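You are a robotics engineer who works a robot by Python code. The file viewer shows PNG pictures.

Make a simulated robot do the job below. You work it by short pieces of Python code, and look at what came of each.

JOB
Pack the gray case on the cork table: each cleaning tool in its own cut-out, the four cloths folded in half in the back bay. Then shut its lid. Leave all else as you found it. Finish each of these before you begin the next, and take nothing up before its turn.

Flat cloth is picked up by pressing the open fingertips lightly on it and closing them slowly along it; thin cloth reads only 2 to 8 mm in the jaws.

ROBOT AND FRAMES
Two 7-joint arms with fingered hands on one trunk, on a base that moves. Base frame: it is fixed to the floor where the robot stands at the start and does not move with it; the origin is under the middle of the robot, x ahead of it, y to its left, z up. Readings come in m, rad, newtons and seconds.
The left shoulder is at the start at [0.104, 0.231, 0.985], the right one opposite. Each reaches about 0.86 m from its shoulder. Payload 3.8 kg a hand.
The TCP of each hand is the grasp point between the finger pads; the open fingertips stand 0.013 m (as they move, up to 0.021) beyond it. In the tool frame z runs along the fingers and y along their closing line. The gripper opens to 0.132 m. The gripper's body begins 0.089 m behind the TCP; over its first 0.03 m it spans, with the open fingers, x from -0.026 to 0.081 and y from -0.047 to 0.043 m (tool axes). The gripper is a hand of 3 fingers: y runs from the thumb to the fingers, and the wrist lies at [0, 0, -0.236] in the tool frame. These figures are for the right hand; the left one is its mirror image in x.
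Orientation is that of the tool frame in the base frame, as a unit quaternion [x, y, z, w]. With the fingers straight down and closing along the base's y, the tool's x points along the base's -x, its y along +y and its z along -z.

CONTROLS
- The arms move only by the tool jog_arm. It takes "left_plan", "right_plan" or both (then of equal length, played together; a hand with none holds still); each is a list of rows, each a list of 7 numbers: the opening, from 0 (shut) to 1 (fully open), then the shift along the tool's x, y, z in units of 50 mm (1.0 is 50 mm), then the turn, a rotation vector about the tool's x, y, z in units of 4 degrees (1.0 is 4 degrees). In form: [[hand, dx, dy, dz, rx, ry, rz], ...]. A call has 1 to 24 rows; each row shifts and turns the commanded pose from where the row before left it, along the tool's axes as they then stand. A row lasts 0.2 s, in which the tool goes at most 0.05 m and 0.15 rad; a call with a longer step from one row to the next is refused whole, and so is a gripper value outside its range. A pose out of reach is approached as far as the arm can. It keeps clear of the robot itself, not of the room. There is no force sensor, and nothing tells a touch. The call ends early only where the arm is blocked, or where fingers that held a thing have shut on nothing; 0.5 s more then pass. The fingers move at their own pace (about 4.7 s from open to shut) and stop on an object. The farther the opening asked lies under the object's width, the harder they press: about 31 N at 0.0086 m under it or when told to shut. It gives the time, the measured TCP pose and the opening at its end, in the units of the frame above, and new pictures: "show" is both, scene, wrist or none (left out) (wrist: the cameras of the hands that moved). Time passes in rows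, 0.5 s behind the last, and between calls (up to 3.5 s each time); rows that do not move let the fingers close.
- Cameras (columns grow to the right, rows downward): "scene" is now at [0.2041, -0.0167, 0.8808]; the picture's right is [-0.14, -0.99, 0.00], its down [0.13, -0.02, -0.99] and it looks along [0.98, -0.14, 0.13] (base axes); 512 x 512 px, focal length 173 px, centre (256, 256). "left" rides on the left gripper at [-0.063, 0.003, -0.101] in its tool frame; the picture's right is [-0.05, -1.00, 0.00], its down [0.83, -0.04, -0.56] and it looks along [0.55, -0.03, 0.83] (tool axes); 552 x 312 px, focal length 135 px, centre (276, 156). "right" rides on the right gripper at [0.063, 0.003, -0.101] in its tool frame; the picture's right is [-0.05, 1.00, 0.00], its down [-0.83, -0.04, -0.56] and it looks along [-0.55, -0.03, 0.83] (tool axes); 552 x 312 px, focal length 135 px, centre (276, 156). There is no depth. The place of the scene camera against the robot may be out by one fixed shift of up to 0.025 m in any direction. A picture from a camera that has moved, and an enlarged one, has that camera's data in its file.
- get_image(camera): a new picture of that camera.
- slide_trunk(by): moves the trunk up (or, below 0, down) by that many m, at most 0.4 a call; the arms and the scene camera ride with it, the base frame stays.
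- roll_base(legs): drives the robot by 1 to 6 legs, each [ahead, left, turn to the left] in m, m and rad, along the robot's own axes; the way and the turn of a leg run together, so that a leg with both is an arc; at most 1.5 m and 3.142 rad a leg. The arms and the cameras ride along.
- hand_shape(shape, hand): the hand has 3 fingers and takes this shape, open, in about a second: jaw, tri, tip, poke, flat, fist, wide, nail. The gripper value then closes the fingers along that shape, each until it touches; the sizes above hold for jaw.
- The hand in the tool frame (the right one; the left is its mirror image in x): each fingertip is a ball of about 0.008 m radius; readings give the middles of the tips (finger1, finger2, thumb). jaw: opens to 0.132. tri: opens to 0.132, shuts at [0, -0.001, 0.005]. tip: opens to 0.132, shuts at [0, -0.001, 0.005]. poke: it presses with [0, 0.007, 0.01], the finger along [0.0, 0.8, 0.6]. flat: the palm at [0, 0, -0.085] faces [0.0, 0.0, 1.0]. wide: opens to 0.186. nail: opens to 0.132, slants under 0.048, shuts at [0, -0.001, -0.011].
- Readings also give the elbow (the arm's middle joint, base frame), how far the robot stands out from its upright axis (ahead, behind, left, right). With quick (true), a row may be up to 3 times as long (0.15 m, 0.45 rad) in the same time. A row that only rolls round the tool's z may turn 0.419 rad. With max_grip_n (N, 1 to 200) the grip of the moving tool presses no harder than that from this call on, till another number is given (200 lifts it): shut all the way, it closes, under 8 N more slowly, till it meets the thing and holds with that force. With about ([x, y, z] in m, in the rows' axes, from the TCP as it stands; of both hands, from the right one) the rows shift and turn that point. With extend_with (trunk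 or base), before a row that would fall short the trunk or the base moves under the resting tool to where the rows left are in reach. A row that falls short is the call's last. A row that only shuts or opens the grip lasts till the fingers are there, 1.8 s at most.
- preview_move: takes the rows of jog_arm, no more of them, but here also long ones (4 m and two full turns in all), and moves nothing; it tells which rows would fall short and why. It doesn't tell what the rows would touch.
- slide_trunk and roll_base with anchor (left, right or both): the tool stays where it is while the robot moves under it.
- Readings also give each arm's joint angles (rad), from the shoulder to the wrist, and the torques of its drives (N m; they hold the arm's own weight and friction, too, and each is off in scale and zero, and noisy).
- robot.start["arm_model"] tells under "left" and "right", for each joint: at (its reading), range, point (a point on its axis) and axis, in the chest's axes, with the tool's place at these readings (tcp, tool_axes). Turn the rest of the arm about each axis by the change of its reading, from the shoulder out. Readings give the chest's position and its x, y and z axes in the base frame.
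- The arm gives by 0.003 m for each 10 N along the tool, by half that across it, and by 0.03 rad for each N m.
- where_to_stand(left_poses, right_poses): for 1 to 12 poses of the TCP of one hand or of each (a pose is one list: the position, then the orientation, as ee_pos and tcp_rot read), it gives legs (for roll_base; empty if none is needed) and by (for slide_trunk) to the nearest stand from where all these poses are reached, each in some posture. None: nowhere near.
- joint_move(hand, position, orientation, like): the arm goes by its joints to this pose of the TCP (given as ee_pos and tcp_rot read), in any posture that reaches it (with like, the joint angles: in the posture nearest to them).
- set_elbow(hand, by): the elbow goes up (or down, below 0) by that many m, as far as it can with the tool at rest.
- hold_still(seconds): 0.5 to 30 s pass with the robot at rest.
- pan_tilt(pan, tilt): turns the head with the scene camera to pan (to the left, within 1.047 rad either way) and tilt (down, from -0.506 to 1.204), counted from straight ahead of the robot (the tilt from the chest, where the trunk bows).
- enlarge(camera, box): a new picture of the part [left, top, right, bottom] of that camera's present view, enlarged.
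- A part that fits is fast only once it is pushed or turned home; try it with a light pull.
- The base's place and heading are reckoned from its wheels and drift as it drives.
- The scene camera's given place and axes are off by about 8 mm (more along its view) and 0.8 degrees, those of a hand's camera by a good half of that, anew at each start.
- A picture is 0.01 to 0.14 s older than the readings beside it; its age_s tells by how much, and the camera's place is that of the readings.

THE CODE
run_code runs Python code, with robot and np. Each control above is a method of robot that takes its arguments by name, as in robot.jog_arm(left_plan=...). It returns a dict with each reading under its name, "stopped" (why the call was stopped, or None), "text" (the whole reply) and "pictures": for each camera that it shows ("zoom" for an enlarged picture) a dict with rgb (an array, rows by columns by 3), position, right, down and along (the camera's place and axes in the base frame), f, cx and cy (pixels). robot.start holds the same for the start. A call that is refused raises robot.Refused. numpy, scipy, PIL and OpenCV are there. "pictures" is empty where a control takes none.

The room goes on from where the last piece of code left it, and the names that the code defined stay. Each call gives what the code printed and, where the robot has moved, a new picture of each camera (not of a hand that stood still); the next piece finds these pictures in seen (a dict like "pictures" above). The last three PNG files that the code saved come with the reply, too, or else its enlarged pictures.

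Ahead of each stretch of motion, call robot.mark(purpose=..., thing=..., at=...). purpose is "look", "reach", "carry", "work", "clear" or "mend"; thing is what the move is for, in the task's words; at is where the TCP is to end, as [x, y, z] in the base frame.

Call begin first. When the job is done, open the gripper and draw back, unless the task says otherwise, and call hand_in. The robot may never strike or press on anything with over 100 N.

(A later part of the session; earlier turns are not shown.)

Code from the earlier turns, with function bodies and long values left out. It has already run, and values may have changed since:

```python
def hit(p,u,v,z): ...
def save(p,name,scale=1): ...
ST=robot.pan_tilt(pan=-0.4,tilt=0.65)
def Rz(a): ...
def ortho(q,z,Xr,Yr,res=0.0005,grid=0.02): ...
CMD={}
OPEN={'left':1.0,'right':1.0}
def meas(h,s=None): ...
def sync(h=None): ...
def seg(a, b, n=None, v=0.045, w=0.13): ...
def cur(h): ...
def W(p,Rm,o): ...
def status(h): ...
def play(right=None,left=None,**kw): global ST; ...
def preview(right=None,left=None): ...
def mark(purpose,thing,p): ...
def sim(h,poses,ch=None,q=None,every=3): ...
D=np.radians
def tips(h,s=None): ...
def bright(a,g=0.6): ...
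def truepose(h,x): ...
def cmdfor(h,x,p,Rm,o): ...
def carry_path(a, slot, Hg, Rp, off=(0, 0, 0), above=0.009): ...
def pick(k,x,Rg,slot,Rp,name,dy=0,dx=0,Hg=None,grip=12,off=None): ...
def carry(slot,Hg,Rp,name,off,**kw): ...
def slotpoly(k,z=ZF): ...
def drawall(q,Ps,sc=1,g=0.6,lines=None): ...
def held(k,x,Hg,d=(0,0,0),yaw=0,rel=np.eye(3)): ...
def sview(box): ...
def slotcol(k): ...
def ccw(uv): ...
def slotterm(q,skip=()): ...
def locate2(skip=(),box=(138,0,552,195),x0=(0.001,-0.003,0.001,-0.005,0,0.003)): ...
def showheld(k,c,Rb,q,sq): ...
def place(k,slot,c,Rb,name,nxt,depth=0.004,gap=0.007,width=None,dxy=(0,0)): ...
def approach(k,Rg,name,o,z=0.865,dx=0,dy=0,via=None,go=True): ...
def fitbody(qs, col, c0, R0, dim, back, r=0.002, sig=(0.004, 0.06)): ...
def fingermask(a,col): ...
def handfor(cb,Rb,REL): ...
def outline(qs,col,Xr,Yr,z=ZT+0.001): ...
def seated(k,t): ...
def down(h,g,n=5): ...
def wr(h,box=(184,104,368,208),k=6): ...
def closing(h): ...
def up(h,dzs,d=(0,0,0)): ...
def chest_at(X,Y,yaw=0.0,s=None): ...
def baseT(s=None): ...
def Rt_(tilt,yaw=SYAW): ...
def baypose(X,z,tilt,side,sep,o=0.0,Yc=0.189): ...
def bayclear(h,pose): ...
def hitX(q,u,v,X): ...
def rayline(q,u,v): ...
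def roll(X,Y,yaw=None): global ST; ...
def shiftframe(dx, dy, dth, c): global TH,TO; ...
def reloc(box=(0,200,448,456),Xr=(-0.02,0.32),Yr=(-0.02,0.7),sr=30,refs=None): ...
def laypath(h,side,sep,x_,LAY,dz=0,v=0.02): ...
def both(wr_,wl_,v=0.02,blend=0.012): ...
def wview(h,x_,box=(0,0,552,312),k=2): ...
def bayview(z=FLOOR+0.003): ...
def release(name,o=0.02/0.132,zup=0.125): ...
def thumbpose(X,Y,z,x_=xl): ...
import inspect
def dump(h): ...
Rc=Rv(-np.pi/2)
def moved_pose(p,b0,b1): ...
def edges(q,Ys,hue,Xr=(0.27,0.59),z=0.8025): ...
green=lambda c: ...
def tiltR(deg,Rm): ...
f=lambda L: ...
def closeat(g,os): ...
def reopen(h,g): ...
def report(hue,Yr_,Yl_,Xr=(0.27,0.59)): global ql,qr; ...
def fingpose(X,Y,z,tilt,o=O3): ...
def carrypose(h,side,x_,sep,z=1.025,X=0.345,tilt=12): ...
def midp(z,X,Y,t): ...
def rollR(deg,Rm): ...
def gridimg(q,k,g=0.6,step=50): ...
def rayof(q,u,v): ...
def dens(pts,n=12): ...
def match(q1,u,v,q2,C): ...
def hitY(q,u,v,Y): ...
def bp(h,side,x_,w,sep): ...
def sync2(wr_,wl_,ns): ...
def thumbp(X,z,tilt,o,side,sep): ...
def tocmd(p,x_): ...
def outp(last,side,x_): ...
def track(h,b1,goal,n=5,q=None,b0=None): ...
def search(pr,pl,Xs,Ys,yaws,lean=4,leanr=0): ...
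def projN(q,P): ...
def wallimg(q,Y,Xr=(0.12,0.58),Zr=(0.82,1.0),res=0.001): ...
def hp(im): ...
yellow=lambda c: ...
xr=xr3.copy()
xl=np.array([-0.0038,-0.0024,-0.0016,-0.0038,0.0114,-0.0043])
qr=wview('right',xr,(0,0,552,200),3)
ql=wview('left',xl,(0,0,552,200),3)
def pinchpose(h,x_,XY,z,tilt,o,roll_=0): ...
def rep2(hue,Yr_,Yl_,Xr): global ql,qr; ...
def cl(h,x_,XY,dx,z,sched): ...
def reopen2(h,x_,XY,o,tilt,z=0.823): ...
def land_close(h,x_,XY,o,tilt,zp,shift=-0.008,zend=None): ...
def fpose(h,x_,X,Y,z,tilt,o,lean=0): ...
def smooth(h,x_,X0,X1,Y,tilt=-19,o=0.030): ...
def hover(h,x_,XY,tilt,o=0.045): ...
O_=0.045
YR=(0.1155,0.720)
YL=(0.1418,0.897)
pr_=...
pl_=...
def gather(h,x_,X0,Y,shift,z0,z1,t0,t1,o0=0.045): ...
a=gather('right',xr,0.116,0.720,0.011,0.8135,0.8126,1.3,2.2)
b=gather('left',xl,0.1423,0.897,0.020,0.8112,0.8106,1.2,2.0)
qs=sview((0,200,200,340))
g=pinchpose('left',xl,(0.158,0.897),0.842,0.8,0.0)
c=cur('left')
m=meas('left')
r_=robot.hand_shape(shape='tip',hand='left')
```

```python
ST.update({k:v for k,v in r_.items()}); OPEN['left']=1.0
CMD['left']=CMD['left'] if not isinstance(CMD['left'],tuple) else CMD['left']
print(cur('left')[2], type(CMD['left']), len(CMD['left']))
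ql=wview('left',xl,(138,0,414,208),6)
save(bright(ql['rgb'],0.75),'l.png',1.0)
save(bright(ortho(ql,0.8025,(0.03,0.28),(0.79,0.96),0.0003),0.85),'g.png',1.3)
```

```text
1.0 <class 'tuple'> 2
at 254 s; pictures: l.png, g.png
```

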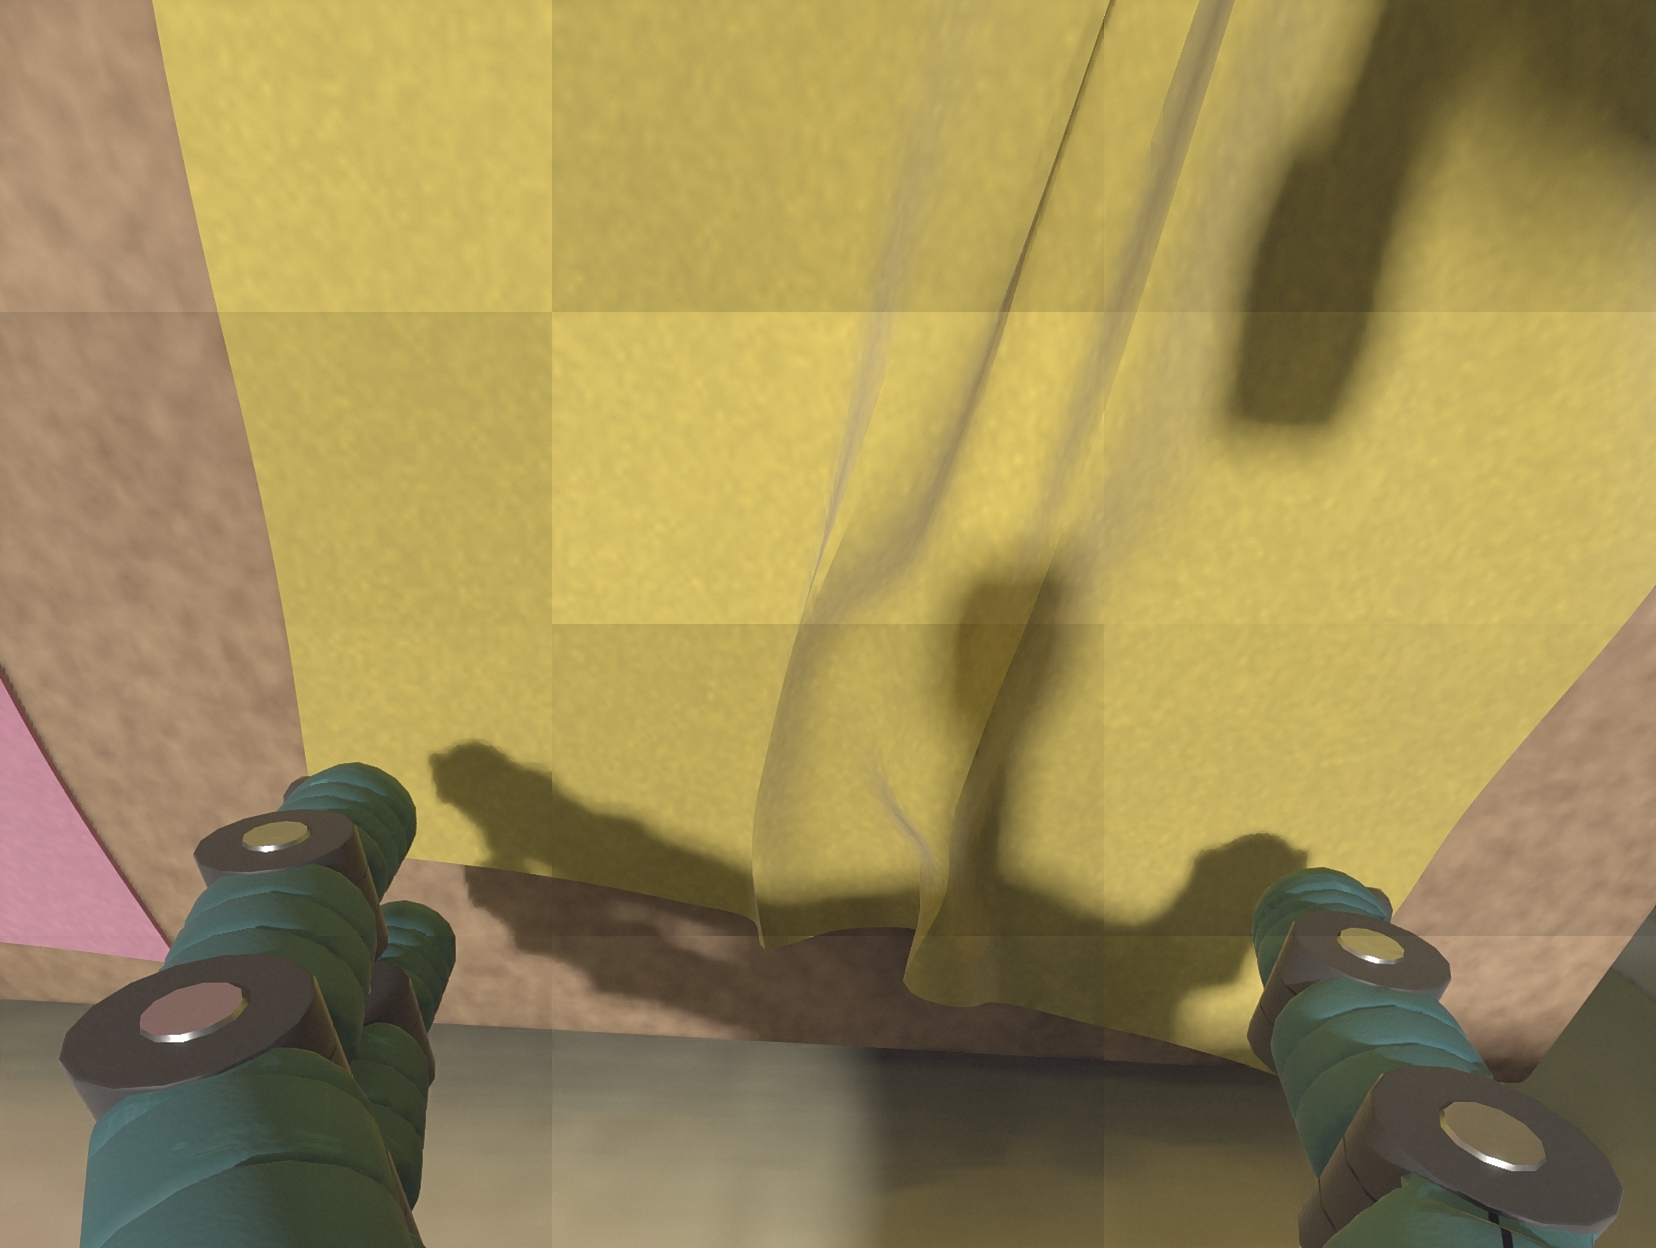

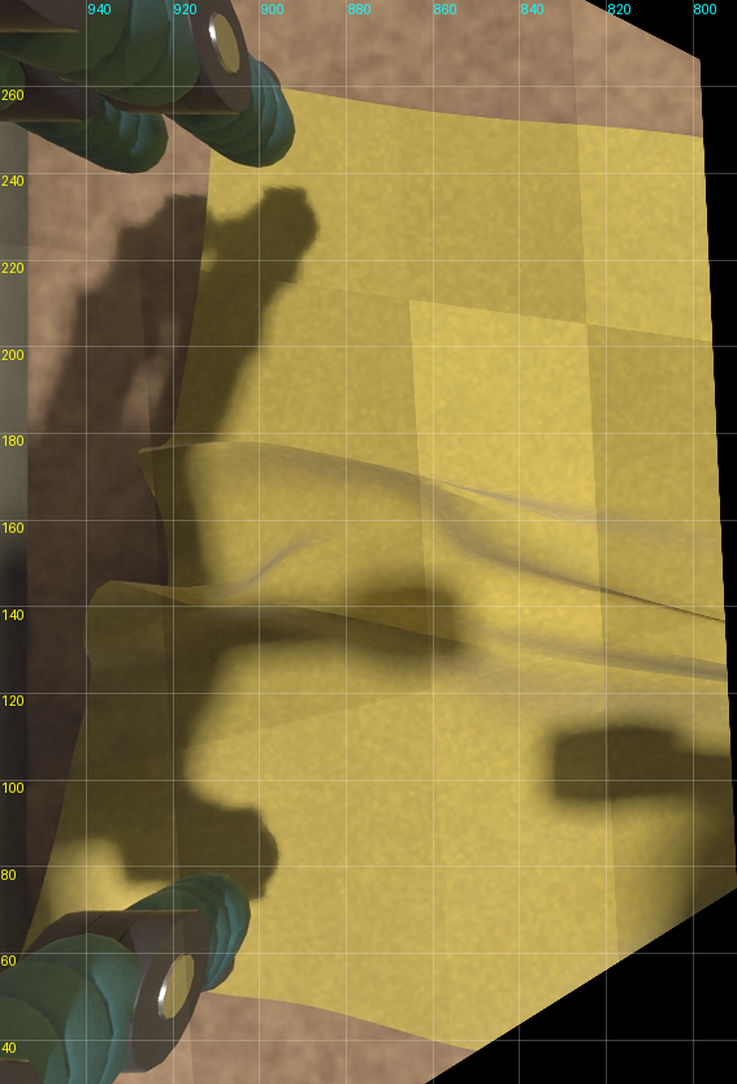

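```python
Y_=0.894
# approach while closing to 42 mm
c=cur('left')
top=fpose('left',xl,0.181,Y_,0.828,-6,0.042)
L=[W(p[0],p[1],0.042/0.132) for p in seg(c,top,n=16)]
sim('left',L,every=8)
mark('mend','yellow cloth: pinch the left end',top[0])
play(left=L)
print(ST['left_fingertips'],ST['left_opening'])
ql=wview('left',xl,(184,52,368,208),6); save(bright(ql['rgb'],0.75),'l.png',1.0)
```

```text
0 [0.161 0.899 0.843] e 0.0000 [ 1.61  0.6  -1.52  0.7   1.74 -1.31 -0.1 ] elb [-0.13  0.84  1.15] wr [0.16 0.9  1.08]
8 [0.159 0.898 0.84 ] e 0.0000 [ 1.6   0.52 -1.47  0.56  1.7  -1.39 -0.16] elb [-0.11  0.82  1.14] wr [0.17 0.9  1.08]
15 [0.156 0.896 0.838] e 0.0001 [ 1.6   0.4  -1.43  0.33  1.66 -1.46 -0.26] elb [-0.1   0.79  1.13] wr [0.18 0.9  1.07]
t 257.2
left T [0.156  0.8954 0.8363] err mm [-0.5 -1.  -1.3] ang 0.003 open 0.0422 q [1.616, 0.419, -1.531, 0.372, 1.756, -1.438, -0.246] elb [-0.097  0.794  1.13 ]
[[-0.0119, 0.0285, 0.0048], [0.0124, 0.0287, 0.0054], [-0.0006, -0.0301, 0.0045]] 0.0422
at 257 s; pictures: scene, left, l.png
```

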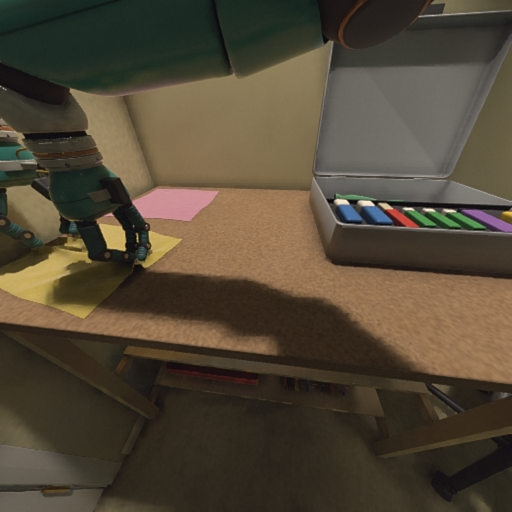

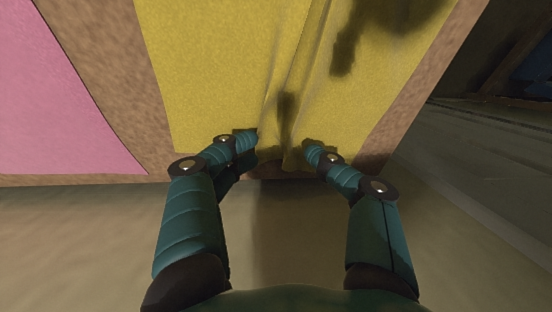

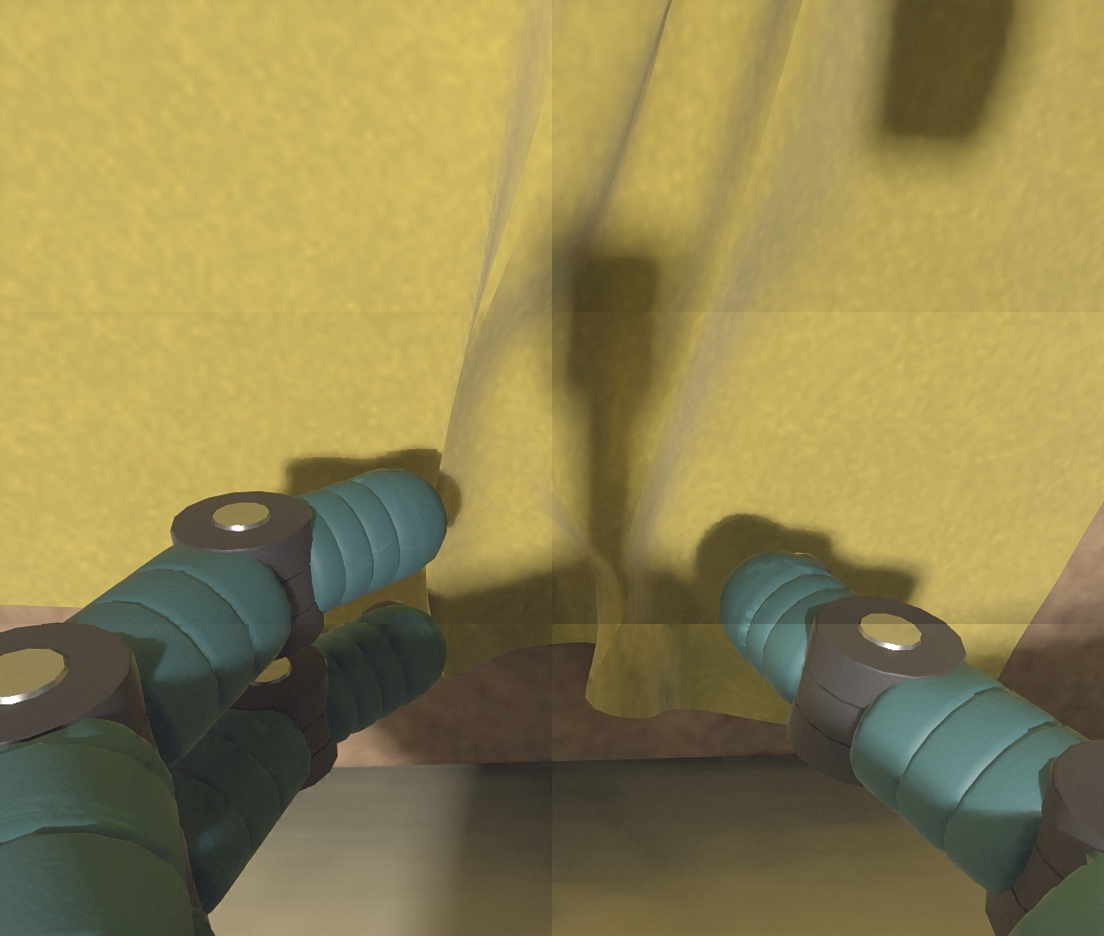

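```python
L=[fpose('left',xl,0.178,Y_,0.818,-5,0.042),fpose('left',xl,0.176,Y_,0.811,-5,0.042),fpose('left',xl,0.175,Y_,0.8078,-5,0.042)]
for X,t,o in ((0.171,-5.5,0.039),(0.166,-6,0.035),(0.160,-7,0.030),(0.155,-8,0.025),(0.150,-9,0.020),(0.147,-9,0.016),(0.1465,-9,0.016)):
    L.append(fpose('left',xl,X,Y_,0.8076,t,o))
sim('left',L,every=2)
mark('work','yellow cloth: gather the left end',L[-1][0])
play(left=L)
rep2(yellow,[0.708,0.72,0.732],[0.882,0.894,0.906],(-0.02,0.29))
ql2=wview('left',xl,(184,52,368,208),6); save(bright(ql2['rgb'],0.75),'l.png',1.0)
qs=sview((0,200,120,290)); save(bright(qs['rgb'],0.8),'s.png',1.5)
```

```text
0 [0.153 0.896 0.827] e 0.0000 [ 1.6   0.47 -1.52  0.47  1.74 -1.4  -0.2 ] elb [-0.11  0.81  1.13] wr [0.17 0.9  1.06]
2 [0.15  0.896 0.817] e 0.0000 [ 1.57  0.47 -1.5   0.49  1.71 -1.39 -0.19] elb [-0.11  0.81  1.12] wr [0.17 0.9  1.05]
4 [0.145 0.896 0.817] e 0.0000 [ 1.57  0.48 -1.49  0.51  1.7  -1.41 -0.18] elb [-0.11  0.81  1.12] wr [0.17 0.9  1.05]
6 [0.139 0.896 0.817] e 0.0000 [ 1.57  0.46 -1.48  0.46  1.69 -1.45 -0.2 ] elb [-0.11  0.81  1.12] wr [0.17 0.9  1.05]
8 [0.136 0.896 0.817] e 0.0000 [ 1.57  0.45 -1.47  0.44  1.67 -1.47 -0.21] elb [-0.11  0.8   1.12] wr [0.17 0.9  1.05]
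9 [0.135 0.896 0.817] e 0.0000 [ 1.57  0.45 -1.47  0.45  1.67 -1.47 -0.21] elb [-0.11  0.8   1.12] wr [0.17 0.9  1.05]
t 259.7
left T [0.139  0.8957 0.8189] err mm [ 3.7 -0.7  2.3] ang 0.017 open 0.0246 q [1.583, 0.459, -1.529, 0.457, 1.735, -1.44, -0.202] elb [-0.106  0.806  1.123]
right true tips [[0.1308, 0.7322, 0.81], [0.1332, 0.7085, 0.8102], [0.1243, 0.7205, 0.8152]] F [  2.9   0.8 -11.2] open 0.008
left true tips [[0.1643, 0.8817, 0.8093], [0.1505, 0.905, 0.8121], [0.1242, 0.8932, 0.817]] F [-6.7  1.4 -9.5] open 0.0246
 R [(0.708, 0.19, 0.217, 0.2035), (0.72, 0.0142, 0.219, 0.1166), (0.732, 0.0168, 0.2214, 0.1191)]
 L [(0.882, 0.0478, 0.2264, 0.1371), (0.894, 0.0502, 0.2266, 0.1384), (0.906, 0.0518, 0.2266, 0.1392)]
at 261 s; pictures: scene, left, l.png, s.png
```

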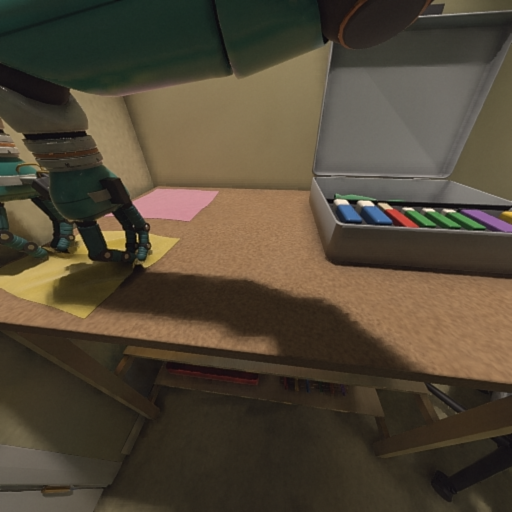

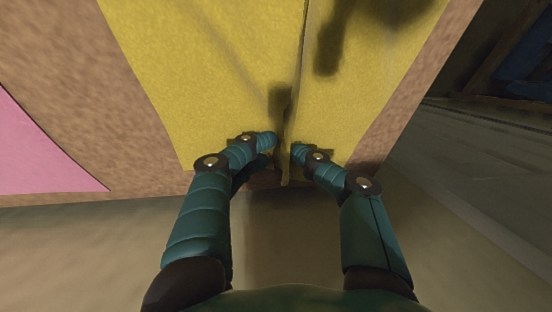

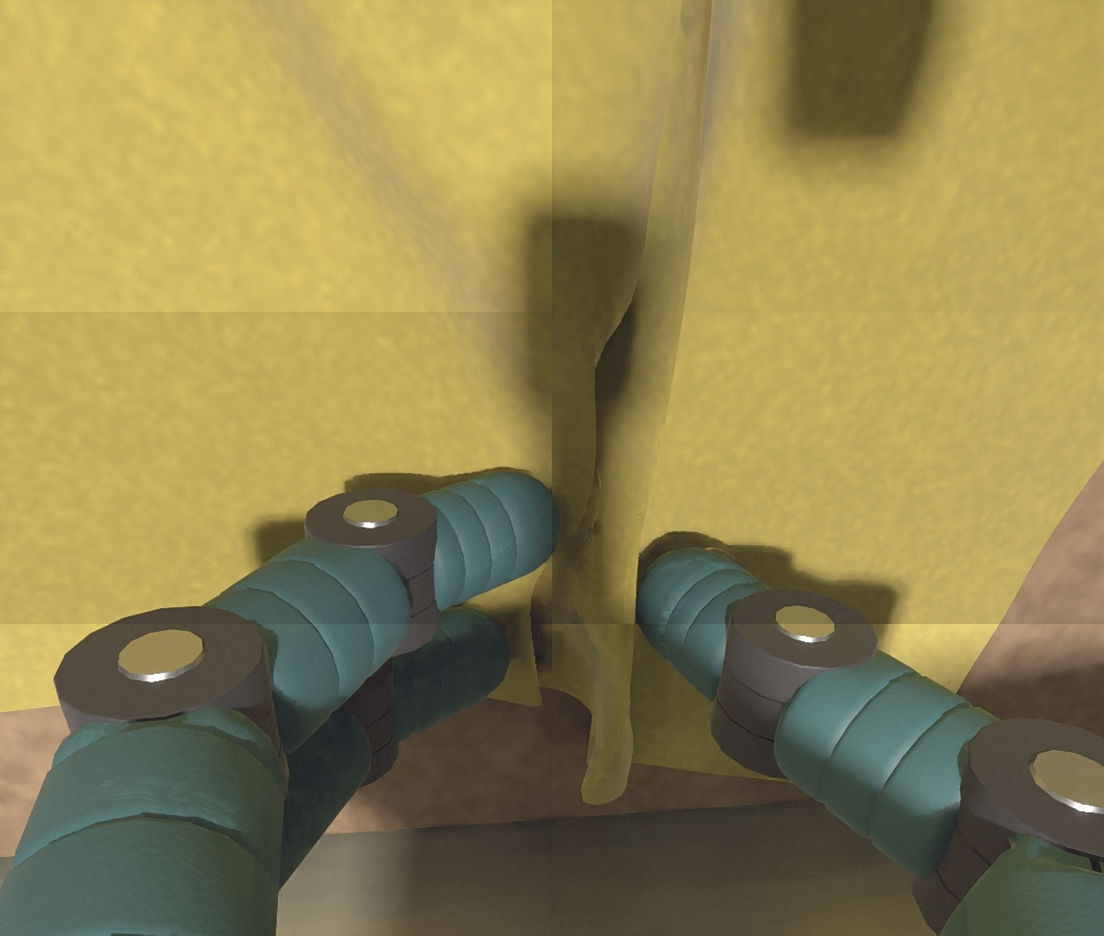

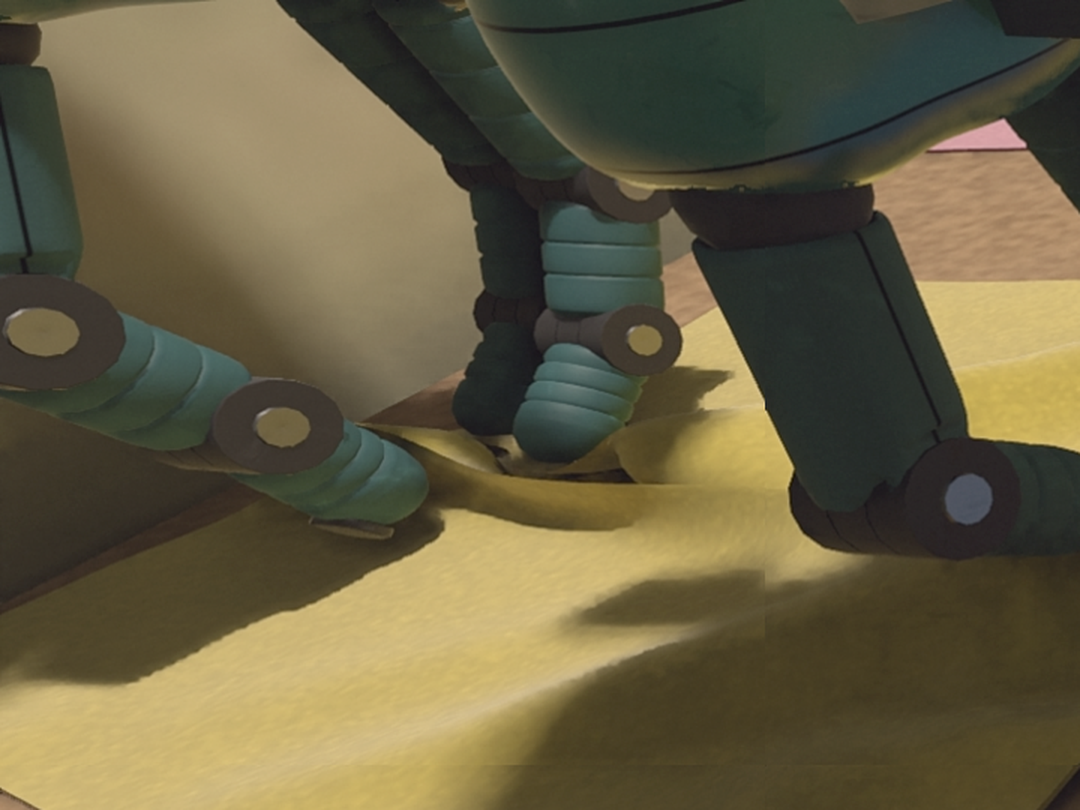

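```python
def stroke(h,x_,P0,P1,z,t0,t1,o=0.030,n=11):
    c=cur(h); m=meas(h)
    o0=max(o,c[2]*0.132)
    p1=W(m[0]+np.array([0,0,0.003]),c[1],o0/0.132); p2=W(m[0]+np.array([0,0,0.006]),c[1],o0/0.132); p2b=W(m[0]+np.array([0,0,0.014]),c[1],o0/0.132); p3=W(m[0]+np.array([-0.002,0,0.030]),c[1],o0/0.132)
    top=fpose(h,x_,P0[0]+0.006,P0[1],0.836,t0,o)
    L=[p1,p2,p2b,p3]+seg(p3,top,n=4)+[fpose(h,x_,P0[0]+0.001,P0[1],0.818,t0,o),fpose(h,x_,P0[0],P0[1],z+0.002,t0,o)]
    M=[fpose(h,x_,P0[0]-0.0005,P0[1],z,t0,o)]
    for i in range(1,n+1):
        s=i/n; s=0.5*s+0.5*s*s*(3-2*s)
        M.append(fpose(h,x_,P0[0]+(P1[0]-P0[0])*s,P0[1]+(P1[1]-P0[1])*s,z,t0+(t1-t0)*s,o))
    return L,M
a1,a2=stroke('right',xr,(0.060,0.728),(0.010,0.683),0.8085,-17,-20)
b1,b2=stroke('left',xl,(0.095,0.902),(0.010,0.860),0.8078,-17,-26)
sim('left',b1+b2); sim('right',a1+a2,every=5)
for p,q in list(zip(a1+a2,b1+b2))[::3]:
    camr=p[0]+p[1]@np.array([0.063,0,-0.115]); caml=q[0]+q[1]@np.array([-0.063,0,-0.115]); print(np.round(camr-caml,3))
pv=preview(right=a1+a2,left=b1+b2)
```

```text
0 [0.139 0.896 0.822] e 0.0000 [ 1.59  0.43 -1.52  0.39  1.72 -1.47 -0.23] elb [-0.1   0.8   1.12] wr [0.17 0.89 1.06]
3 [0.137 0.896 0.849] e 0.0000 [ 1.62  0.51 -1.5   0.55  1.71 -1.5  -0.16] elb [-0.11  0.82  1.14] wr [0.17 0.89 1.08]
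6 [0.097 0.902 0.849] e 0.0000 [ 1.61  0.6  -1.52  0.69  1.71 -1.57 -0.1 ] elb [-0.13  0.84  1.15] wr [0.16 0.9  1.08]
9 [0.078 0.904 0.823] e 0.0000 [ 1.57  0.62 -1.55  0.73  1.71 -1.55 -0.09] elb [-0.14  0.85  1.13] wr [0.14 0.9  1.05]
12 [0.067 0.899 0.821] e 0.0000 [ 1.56  0.65 -1.56  0.82  1.72 -1.56 -0.04] elb [-0.14  0.85  1.14] wr [0.14 0.9  1.05]
15 [0.041 0.886 0.822] e 0.0000 [ 1.56  0.72 -1.59  0.98  1.74 -1.57  0.05] elb [-0.16  0.87  1.14] wr [0.12 0.89 1.04]
18 [0.014 0.872 0.823] e 0.0000 [ 1.57  0.78 -1.62  1.13  1.76 -1.58  0.14] elb [-0.17  0.88  1.15] wr [0.11 0.87 1.04]
21 [-0.005  0.862  0.824] e 0.0000 [ 1.58  0.81 -1.65  1.22  1.78 -1.58  0.19] elb [-0.18  0.89  1.16] wr [0.1  0.86 1.04]
0 [0.121 0.726 0.812] e 0.0000 [ 1.53  0.15 -1.22  0.92  1.27 -1.46  1.58] elb [0.09 0.43 1.09] wr [0.12 0.73 1.05]
5 [0.08  0.729 0.841] e 0.0000 [ 1.57  0.17 -1.2   0.95  1.45 -1.51  1.59] elb [0.09 0.43 1.1 ] wr [0.11 0.73 1.08]
10 [0.035 0.733 0.816] e 0.0000 [ 1.52  0.11 -1.21  0.88  1.58 -1.46  1.54] elb [0.08 0.44 1.08] wr [0.11 0.73 1.04]
15 [0.013 0.713 0.817] e 0.0000 [ 1.5   0.2  -1.26  1.08  1.62 -1.43  1.65] elb [0.1  0.42 1.08] wr [0.09 0.71 1.04]
20 [-0.011  0.691  0.817] e 0.0000 [ 1.48  0.27 -1.3   1.27  1.64 -1.38  1.75] elb [0.11 0.4  1.08] wr [0.07 0.69 1.04]
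21 [-0.014  0.688  0.817] e 0.0000 [ 1.48  0.28 -1.3   1.28  1.65 -1.38  1.76] elb [0.11 0.4  1.08] wr [0.07 0.69 1.04]
[-0.037 -0.044 -0.008]
[-0.037 -0.044 -0.008]
[-0.039 -0.045 -0.006]
[-0.04  -0.045 -0.005]
[-0.037 -0.045 -0.005]
[-0.03  -0.046 -0.004]
[-0.023 -0.047 -0.004]
[-0.018 -0.048 -0.003]
every row is in reach
left fingertips at the last pose, as now bent (base frame): [[0.515, 0.373, 0.812], [0.519, 0.397, 0.81], [0.488, 0.381, 0.827]]
right fingertips at the last pose, as now bent (base frame): [[0.519, 0.222, 0.811], [0.524, 0.199, 0.809], [0.516, 0.21, 0.817]]
at 261 s; pictures: scene
```

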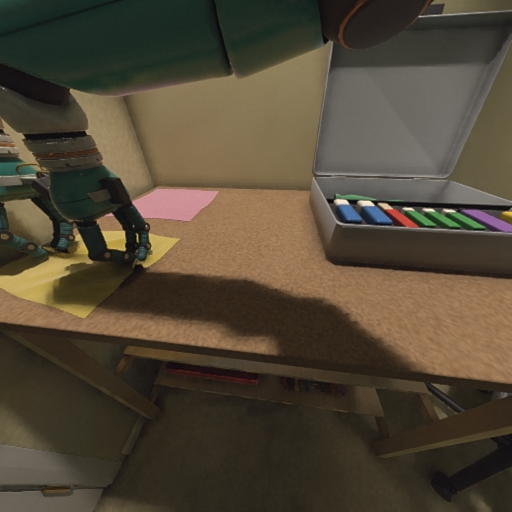

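```python
a1,a2=stroke('right',xr,(0.060,0.720),(0.010,0.674),0.8085,-17,-20)
b1,b2=stroke('left',xl,(0.095,0.902),(0.010,0.860),0.8078,-18,-31)
sim('left',b1+b2,every=7)
mark('mend','yellow cloth: draw its front edge over the table edge',a2[-1][0])
play(right=a1,left=b1)
if not ST['stopped']:
    play(right=a2,left=b2)
rep2(yellow,[0.66,0.674,0.69],[0.85,0.86,0.872],(-0.06,0.29))
o1=bright(ortho(ql,0.8025,(-0.07,0.15),(0.76,0.96),0.0004),0.9)
o2=bright(ortho(qr,0.8025,(-0.07,0.15),(0.62,0.80),0.0004),0.7)
save(np.hstack([o1,o2]),'g.png',1.5)
qs=sview((0,200,200,380)); save(bright(qs['rgb'],0.8),'s.png')
```

```text
0 [0.139 0.896 0.822] e 0.0000 [ 1.59  0.43 -1.52  0.39  1.72 -1.47 -0.23] elb [-0.1   0.8   1.12] wr [0.17 0.89 1.06]
7 [0.084 0.904 0.849] e 0.0000 [ 1.61  0.6  -1.54  0.69  1.72 -1.62 -0.11] elb [-0.13  0.84  1.14] wr [0.15 0.9  1.08]
14 [0.051 0.89  0.823] e 0.0000 [ 1.57  0.65 -1.59  0.84  1.74 -1.61 -0.02] elb [-0.14  0.85  1.14] wr [0.14 0.89 1.04]
21 [-0.003  0.862  0.826] e 0.0000 [ 1.59  0.73 -1.69  1.08  1.83 -1.66  0.13] elb [-0.16  0.87  1.15] wr [0.12 0.86 1.03]
t 263.8
right T [0.0363 0.7254 0.819 ] err mm [1.  0.2 0.6] ang 0.006 open 0.0298 q [1.457, 0.126, -1.1, 0.949, 1.457, -1.527, 1.567] elb [0.083 0.429 1.068]
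left T [0.0789 0.9036 0.8229] err mm [ 0.4 -0.8 -0.4] ang 0.007 open 0.0298 q [1.588, 0.59, -1.627, 0.686, 1.785, -1.543, -0.119] elb [-0.13   0.84   1.136]
t 266.8
right T [-0.0114  0.6822  0.8203] err mm [2.7 3.  2.9] ang 0.018 open 0.0291 q [1.337, 0.253, -1.096, 1.337, 1.438, -1.538, 1.78] elb [0.106 0.383 1.041]
left T [-0.0002  0.8633  0.8258] err mm [3.2 0.9 0.3] ang 0.015 open 0.0298 q [1.588, 0.728, -1.677, 1.084, 1.815, -1.656, 0.133] elb [-0.158  0.872  1.15 ]
right true tips [[0.0116, 0.689, 0.8123], [0.0128, 0.6659, 0.8111], [-0.032, 0.676, 0.8278]] F [-11.4  -8.4 -18.5] open 0.0291
left true tips [[0.0131, 0.8486, 0.8088], [0.0135, 0.8732, 0.8088], [-0.0269, 0.8607, 0.8328]] F [-6.9 -2.8 -7.3] open 0.0298
 R [(0.66, 0.0826, 0.1296, 0.1061), (0.674, 0.0742, 0.1704, 0.1223), (0.69, 0.0468, 0.1596, 0.1032)]
 L [(0.85, -0.0128, 0.1432, 0.0652), (0.86, -0.012, 0.1438, 0.0659), (0.872, -0.0064, 0.1234, 0.0585)]
at 267 s; pictures: scene, right, left, g.png, s.png
```

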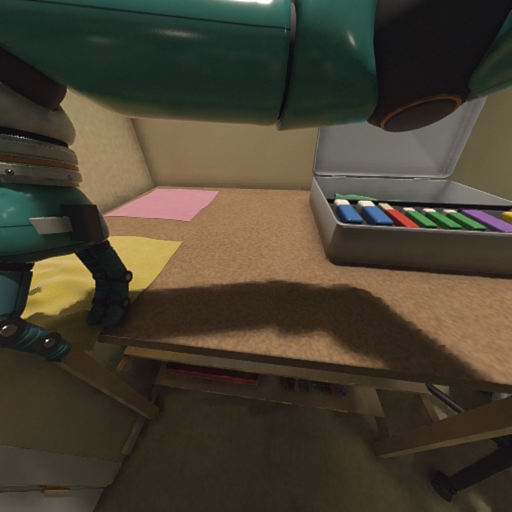

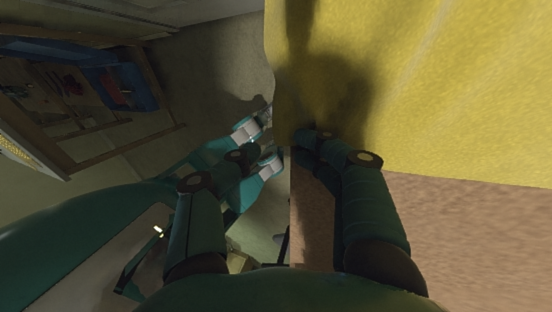

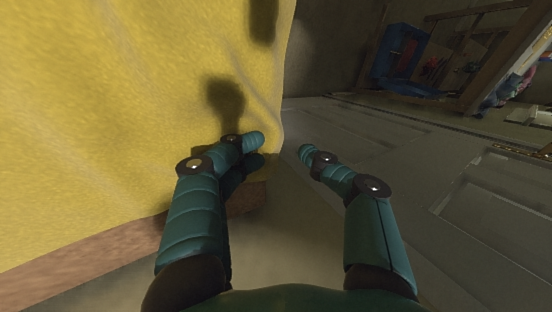

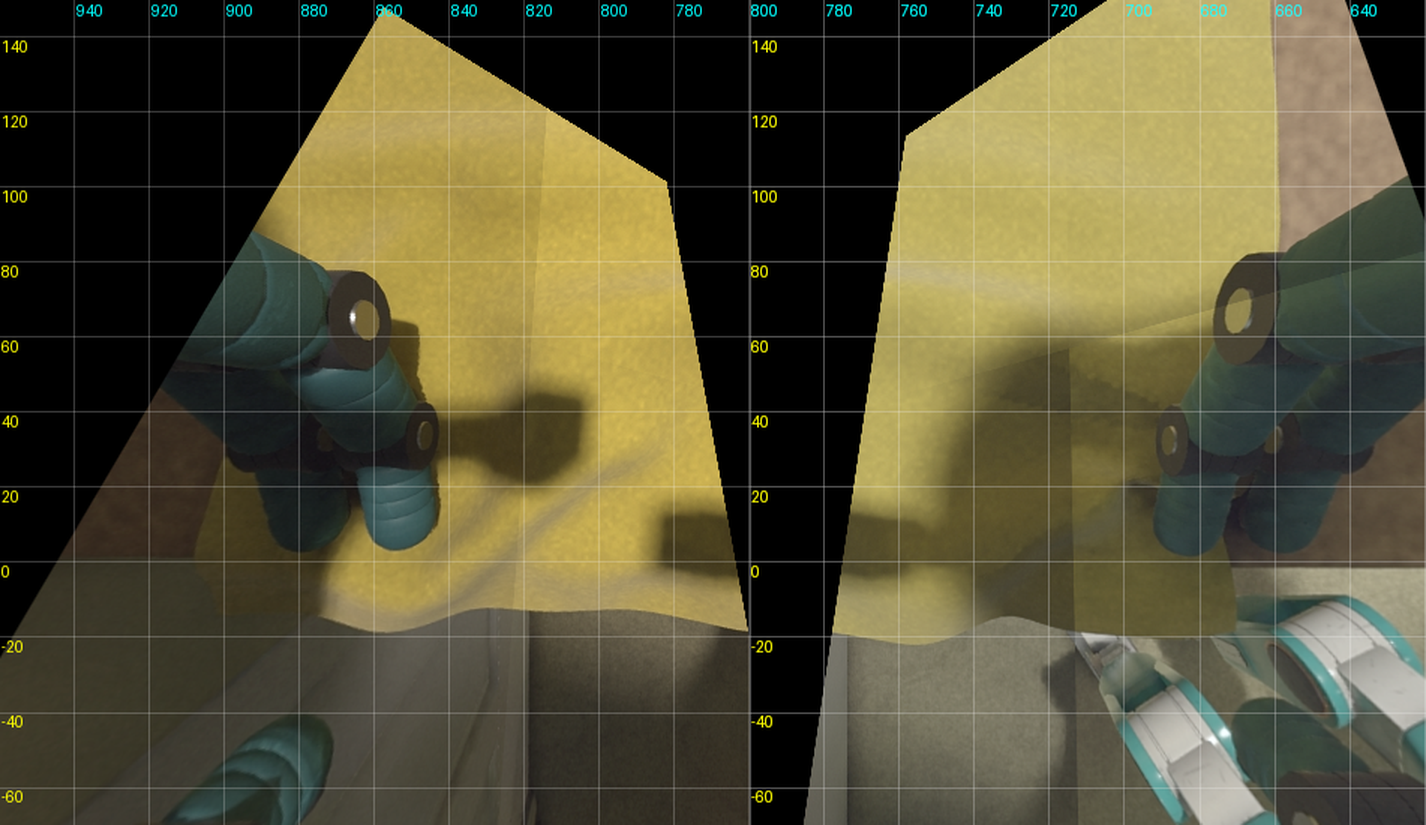

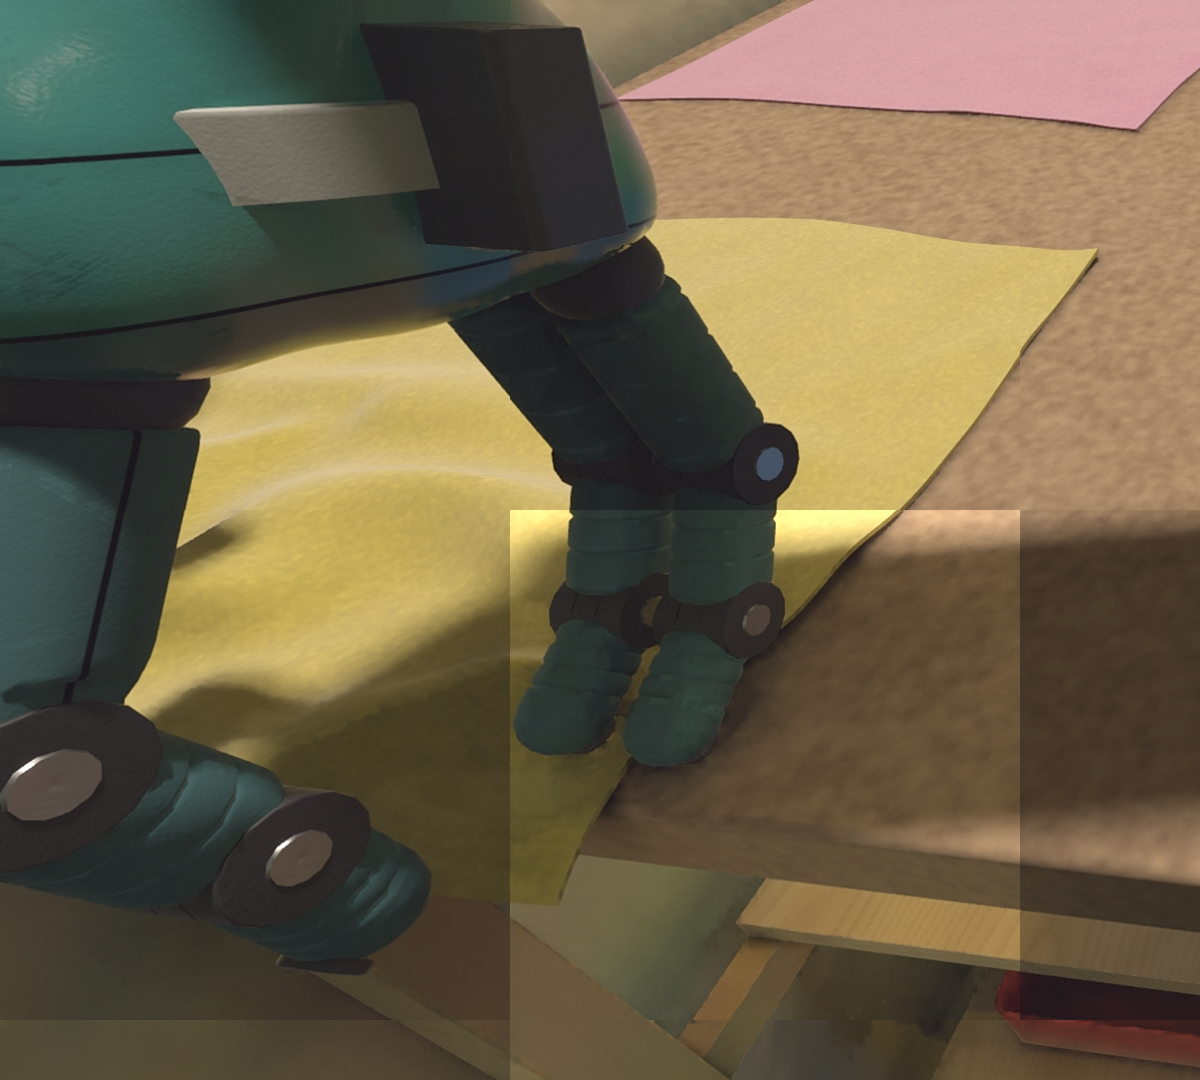

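```python
def search2(tilt,Xs,Ys,yaws,Yr_=0.695,Yl_=0.878):
    res=[]
    gl=W([-0.008,Yl_,0.80],tiltR(tilt,Rc),0); gr=W([-0.008,Yr_,0.80],tiltR(tilt,Rc),0)
    for X in Xs:
        for Y in Ys:
            for yw in yaws:
                b1=(X,Y,D(yw)); Rr=Rz(D(yw))
                shl=np.array([X,Y,0])+Rr@np.array([0.04,0.235,1.186]); shr=np.array([X,Y,0])+Rr@np.array([0.04,-0.235,1.186])
                dl=np.linalg.norm(gl[0]-0.236*gl[1][:,2]-shl); dr_=np.linalg.norm(gr[0]-0.236*gr[1][:,2]-shr)
                if max(dl,dr_)>0.615: continue
                ql_,el,Pl,my=track('left',b1,gl,n=8); qr_,er,Pr,_=track('right',b1,gr,n=8)
                res.append((X,Y,yw,round(dl,3),round(dr_,3),round(el,4),round(er,4),round(my,3),np.round(Pl[3],2).tolist(),np.round(ql_,2).tolist(),np.round(qr_,2).tolist()))
    return res
for tilt in (50,):
    res=search2(tilt,(-0.62,-0.58,-0.54,-0.50),(0.38,0.42,0.46),(20,30))
    for r_ in sorted(res,key=lambda r:r[7])[:12]: print(tilt,*r_)
qb=wview('right',xr,(0,0,300,312),3); qb2=wview('left',xl,(276,0,552,312),3)
save(np.hstack([bright(qb['rgb'],0.55),bright(qb2['rgb'],0.55)]),'b.png')
```

```text
50 -0.58 0.38 30 0.596 0.6 0.0 0.0 0.868 [-0.46, 0.84, 1.06] [1.3, 0.64, -1.31, 0.85, 1.55, -0.33, -0.14] [1.54, 0.06, -1.64, 0.76, 0.66, -1.3, 1.9]
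50 -0.54 0.38 30 0.564 0.586 0.0 0.0 0.883 [-0.46, 0.87, 1.08] [1.29, 0.8, -1.41, 1.11, 1.26, -0.28, 0.25] [1.56, 0.06, -1.67, 0.91, 0.67, -1.4, 2.0]
50 -0.62 0.42 30 0.612 0.586 0.0 0.0 0.891 [-0.47, 0.83, 1.06] [1.35, 0.47, -1.3, 0.66, 1.55, -0.35, -0.16] [1.51, 0.22, -1.62, 0.92, 0.61, -1.29, 1.9]
50 -0.5 0.38 30 0.534 0.573 0.0 0.0 0.897 [-0.46, 0.89, 1.08] [1.22, 0.92, -1.38, 1.31, 0.99, -0.29, 0.51] [1.57, 0.05, -1.69, 1.01, 0.69, -1.49, 2.09]
50 -0.58 0.42 30 0.578 0.568 0.0 0.0 0.906 [-0.46, 0.88, 1.07] [1.34, 0.66, -1.43, 1.0, 1.18, -0.3, 0.36] [1.53, 0.23, -1.65, 1.07, 0.62, -1.39, 2.0]
50 -0.5 0.38 20 0.5 0.604 0.0 0.0 0.918 [-0.45, 0.92, 1.1] [1.06, 1.17, -1.3, 1.51, 0.67, -0.3, 0.86] [1.58, -0.22, -1.66, 0.71, 0.65, -1.35, 1.92]
50 -0.54 0.42 30 0.546 0.552 0.0 0.0 0.921 [-0.46, 0.91, 1.08] [1.28, 0.8, -1.4, 1.24, 0.89, -0.34, 0.63] [1.54, 0.21, -1.68, 1.18, 0.63, -1.48, 2.09]
50 -0.58 0.42 20 0.541 0.602 0.0 0.0 0.924 [-0.45, 0.92, 1.08] [1.21, 0.94, -1.37, 1.27, 0.79, -0.34, 0.78] [1.56, -0.05, -1.65, 0.74, 0.63, -1.24, 1.85]
50 -0.62 0.46 30 0.597 0.555 0.0 0.0 0.93 [-0.46, 0.88, 1.07] [1.39, 0.5, -1.44, 0.83, 1.23, -0.31, 0.33] [1.49, 0.37, -1.62, 1.16, 0.57, -1.36, 1.97]
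50 -0.5 0.42 30 0.515 0.539 0.0 0.0 0.935 [-0.46, 0.93, 1.08] [1.21, 0.91, -1.36, 1.43, 0.71, -0.38, 0.78] [1.56, 0.18, -1.71, 1.26, 0.66, -1.56, 2.17]
50 -0.62 0.46 20 0.56 0.59 0.0 0.0 0.941 [-0.46, 0.93, 1.08] [1.28, 0.8, -1.41, 1.15, 0.79, -0.37, 0.82] [1.53, 0.1, -1.63, 0.87, 0.59, -1.22, 1.84]
50 -0.54 0.42 20 0.51 0.585 0.0 0.0 0.941 [-0.45, 0.94, 1.09] [1.14, 1.05, -1.33, 1.45, 0.61, -0.38, 0.94] [1.57, -0.03, -1.68, 0.92, 0.63, -1.36, 1.95]
at 267 s; pictures: b.png
```

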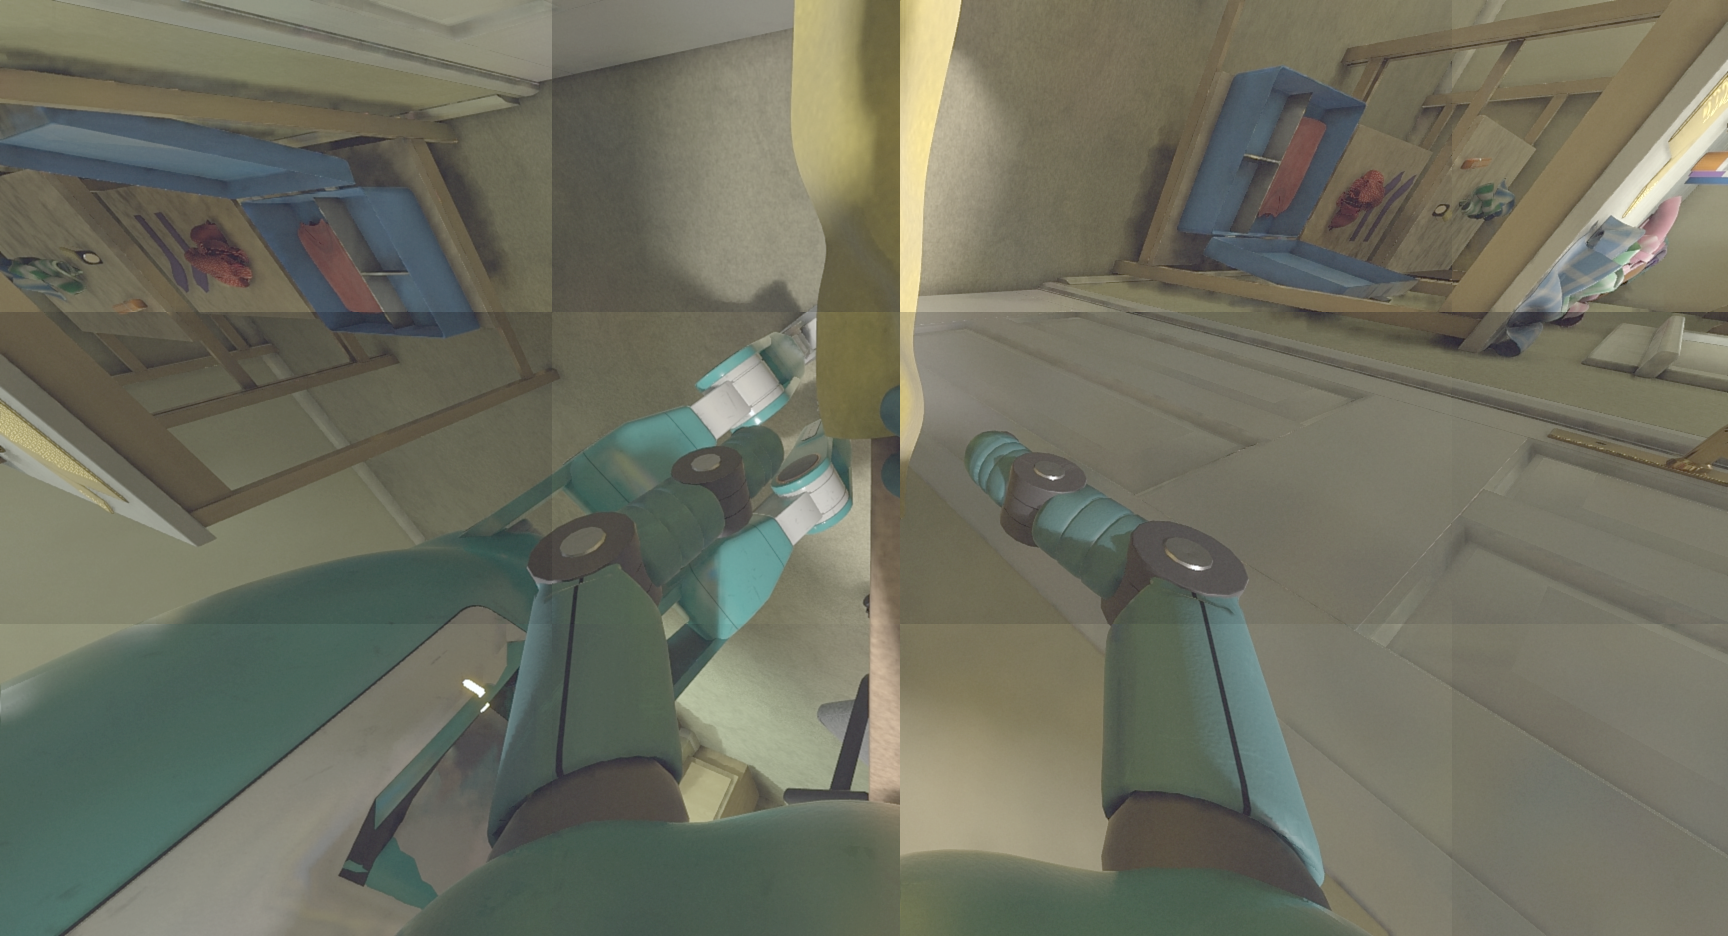

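```python
print('bench legs',hit(qb,456,138,0),hit(qb,557,376,0),hit(qb2,1120-900,265,0),hit(qb,395,360,0))
print('door bottom',hit(qb,545,82,0),hit(qb,790,30,0),hit(qb2,1030-900,290,0),hit(qb2,920-900,297,0))
for Y in (0.98,1.0): print('handle plate',hitY(qb2,1555-900,435,Y),hitY(qb2,1700-900,468,Y))
print('bench top corner',hit(qb,210,543,0.78),hit(qb,210,543,0.85))
```

```text
bench legs [-1.2785  0.931  -0.    ] [-1.2903  0.3073  0.    ] [-1.2998  0.9428 -0.    ] [-2.1751  0.3117  0.    ]
door bottom [-0.932   0.9951  0.    ] [-0.3513  0.9946  0.    ] [-0.9156  1.0016  0.    ] [-0.5362  1.0014  0.    ]
handle plate [-0.7949  0.98    0.9321] [-0.8216  0.98    1.0186]
handle plate [-0.8869  1.      0.935 ] [-0.9166  1.      1.0308]
bench top corner [-1.3816  0.2357  0.78  ] [-0.6889  0.4836  0.85  ]
at 267 s; pictures: none, as the robot has not moved
```

```python
a=[fpose('right',xr,0.006,0.674,0.8092,-20,0.03),fpose('right',xr,0.002,0.674,0.8095,-20,0.03),fpose('right',xr,0.001,0.674,0.8100,-20,0.03),fpose('right',xr,0.003,0.675,0.822,-20,0.03),fpose('right',xr,0.012,0.678,0.845,-17,0.036),fpose('right',xr,0.03,0.682,0.865,-12,0.042)]
b=[fpose('left',xl,0.006,0.860,0.808,-31,0.03),fpose('left',xl,0.002,0.860,0.808,-31,0.03),fpose('left',xl,0.001,0.860,0.8085,-31,0.03),fpose('left',xl,0.003,0.860,0.822,-31,0.03),fpose('left',xl,0.014,0.862,0.845,-28,0.036),fpose('left',xl,0.04,0.866,0.865,-23,0.042)]
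sim('left',b,every=2)
mark('mend','yellow cloth: draw its front edge over the table edge',a[2][0])
play(right=a,left=b)
SE=(-0.58,0.38,D(30))
mark('reach','yellow cloth',[-0.008,0.695,0.80])
roll(*SE)
reloc(box=(64,140,448,330),Xr=(-0.02,0.45),Yr=(0.1,0.65))
status('left'); status('right')
```

```text
0 [-0.007  0.862  0.826] e 0.0000 [ 1.59  0.74 -1.69  1.12  1.82 -1.65  0.14] elb [-0.16  0.87  1.15] wr [0.11 0.86 1.03]
2 [-0.012  0.862  0.826] e 0.0000 [ 1.6   0.76 -1.71  1.15  1.84 -1.64  0.15] elb [-0.16  0.88  1.16] wr [0.11 0.86 1.03]
4 [-0.003  0.864  0.863] e 0.0000 [ 1.67  0.82 -1.7   1.22  1.86 -1.64  0.17] elb [-0.17  0.89  1.18] wr [0.11 0.86 1.07]
5 [0.019 0.868 0.883] e 0.0000 [ 1.71  0.84 -1.68  1.22  1.86 -1.61  0.16] elb [-0.17  0.89  1.2 ] wr [0.11 0.87 1.1 ]
t 269.0
right T [-0.0015  0.6872  0.8696] err mm [-0.   0.  -2.7] ang 0.002 open 0.0416 q [1.454, 0.271, -1.1, 1.412, 1.433, -1.606, 1.894] elb [0.114 0.395 1.078]
left T [0.019  0.8681 0.8811] err mm [-0.1 -0.3 -1.4] ang 0.002 open 0.041 q [1.681, 0.84, -1.641, 1.218, 1.829, -1.627, 0.169] elb [-0.176  0.888  1.19 ]
t 271.3 None base [-0.5748  0.3844  0.5139] [0.64, 0.28, 0.44, 0.31]
reloc n 324 inl 324 med 0.29 [ 0.3  0.6 -0.1  1.  -1.2  2.7]
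reloc n 334 inl 328 med 0.29 [ 0.  -0.1  0.   1.1 -1.   0.2]
base [-0.5743  0.3843  0.5168]
left T [-0.2666  0.8489  0.8806] err mm [-0.1 -0.3 -1.4] ang 0.002 open 0.041 q [1.681, 0.84, -1.641, 1.216, 1.829, -1.627, 0.169] elb [-0.46   0.868  1.19 ]
right T [-0.2865  0.6677  0.8694] err mm [-0.   0.  -2.7] ang 0.002 open 0.0416 q [1.454, 0.271, -1.1, 1.412, 1.433, -1.606, 1.892] elb [-0.169  0.376  1.078]
at 271 s; pictures: scene, right, left, 1488_zoom.png, 1489_zoom.png, 1490_zoom.png
```

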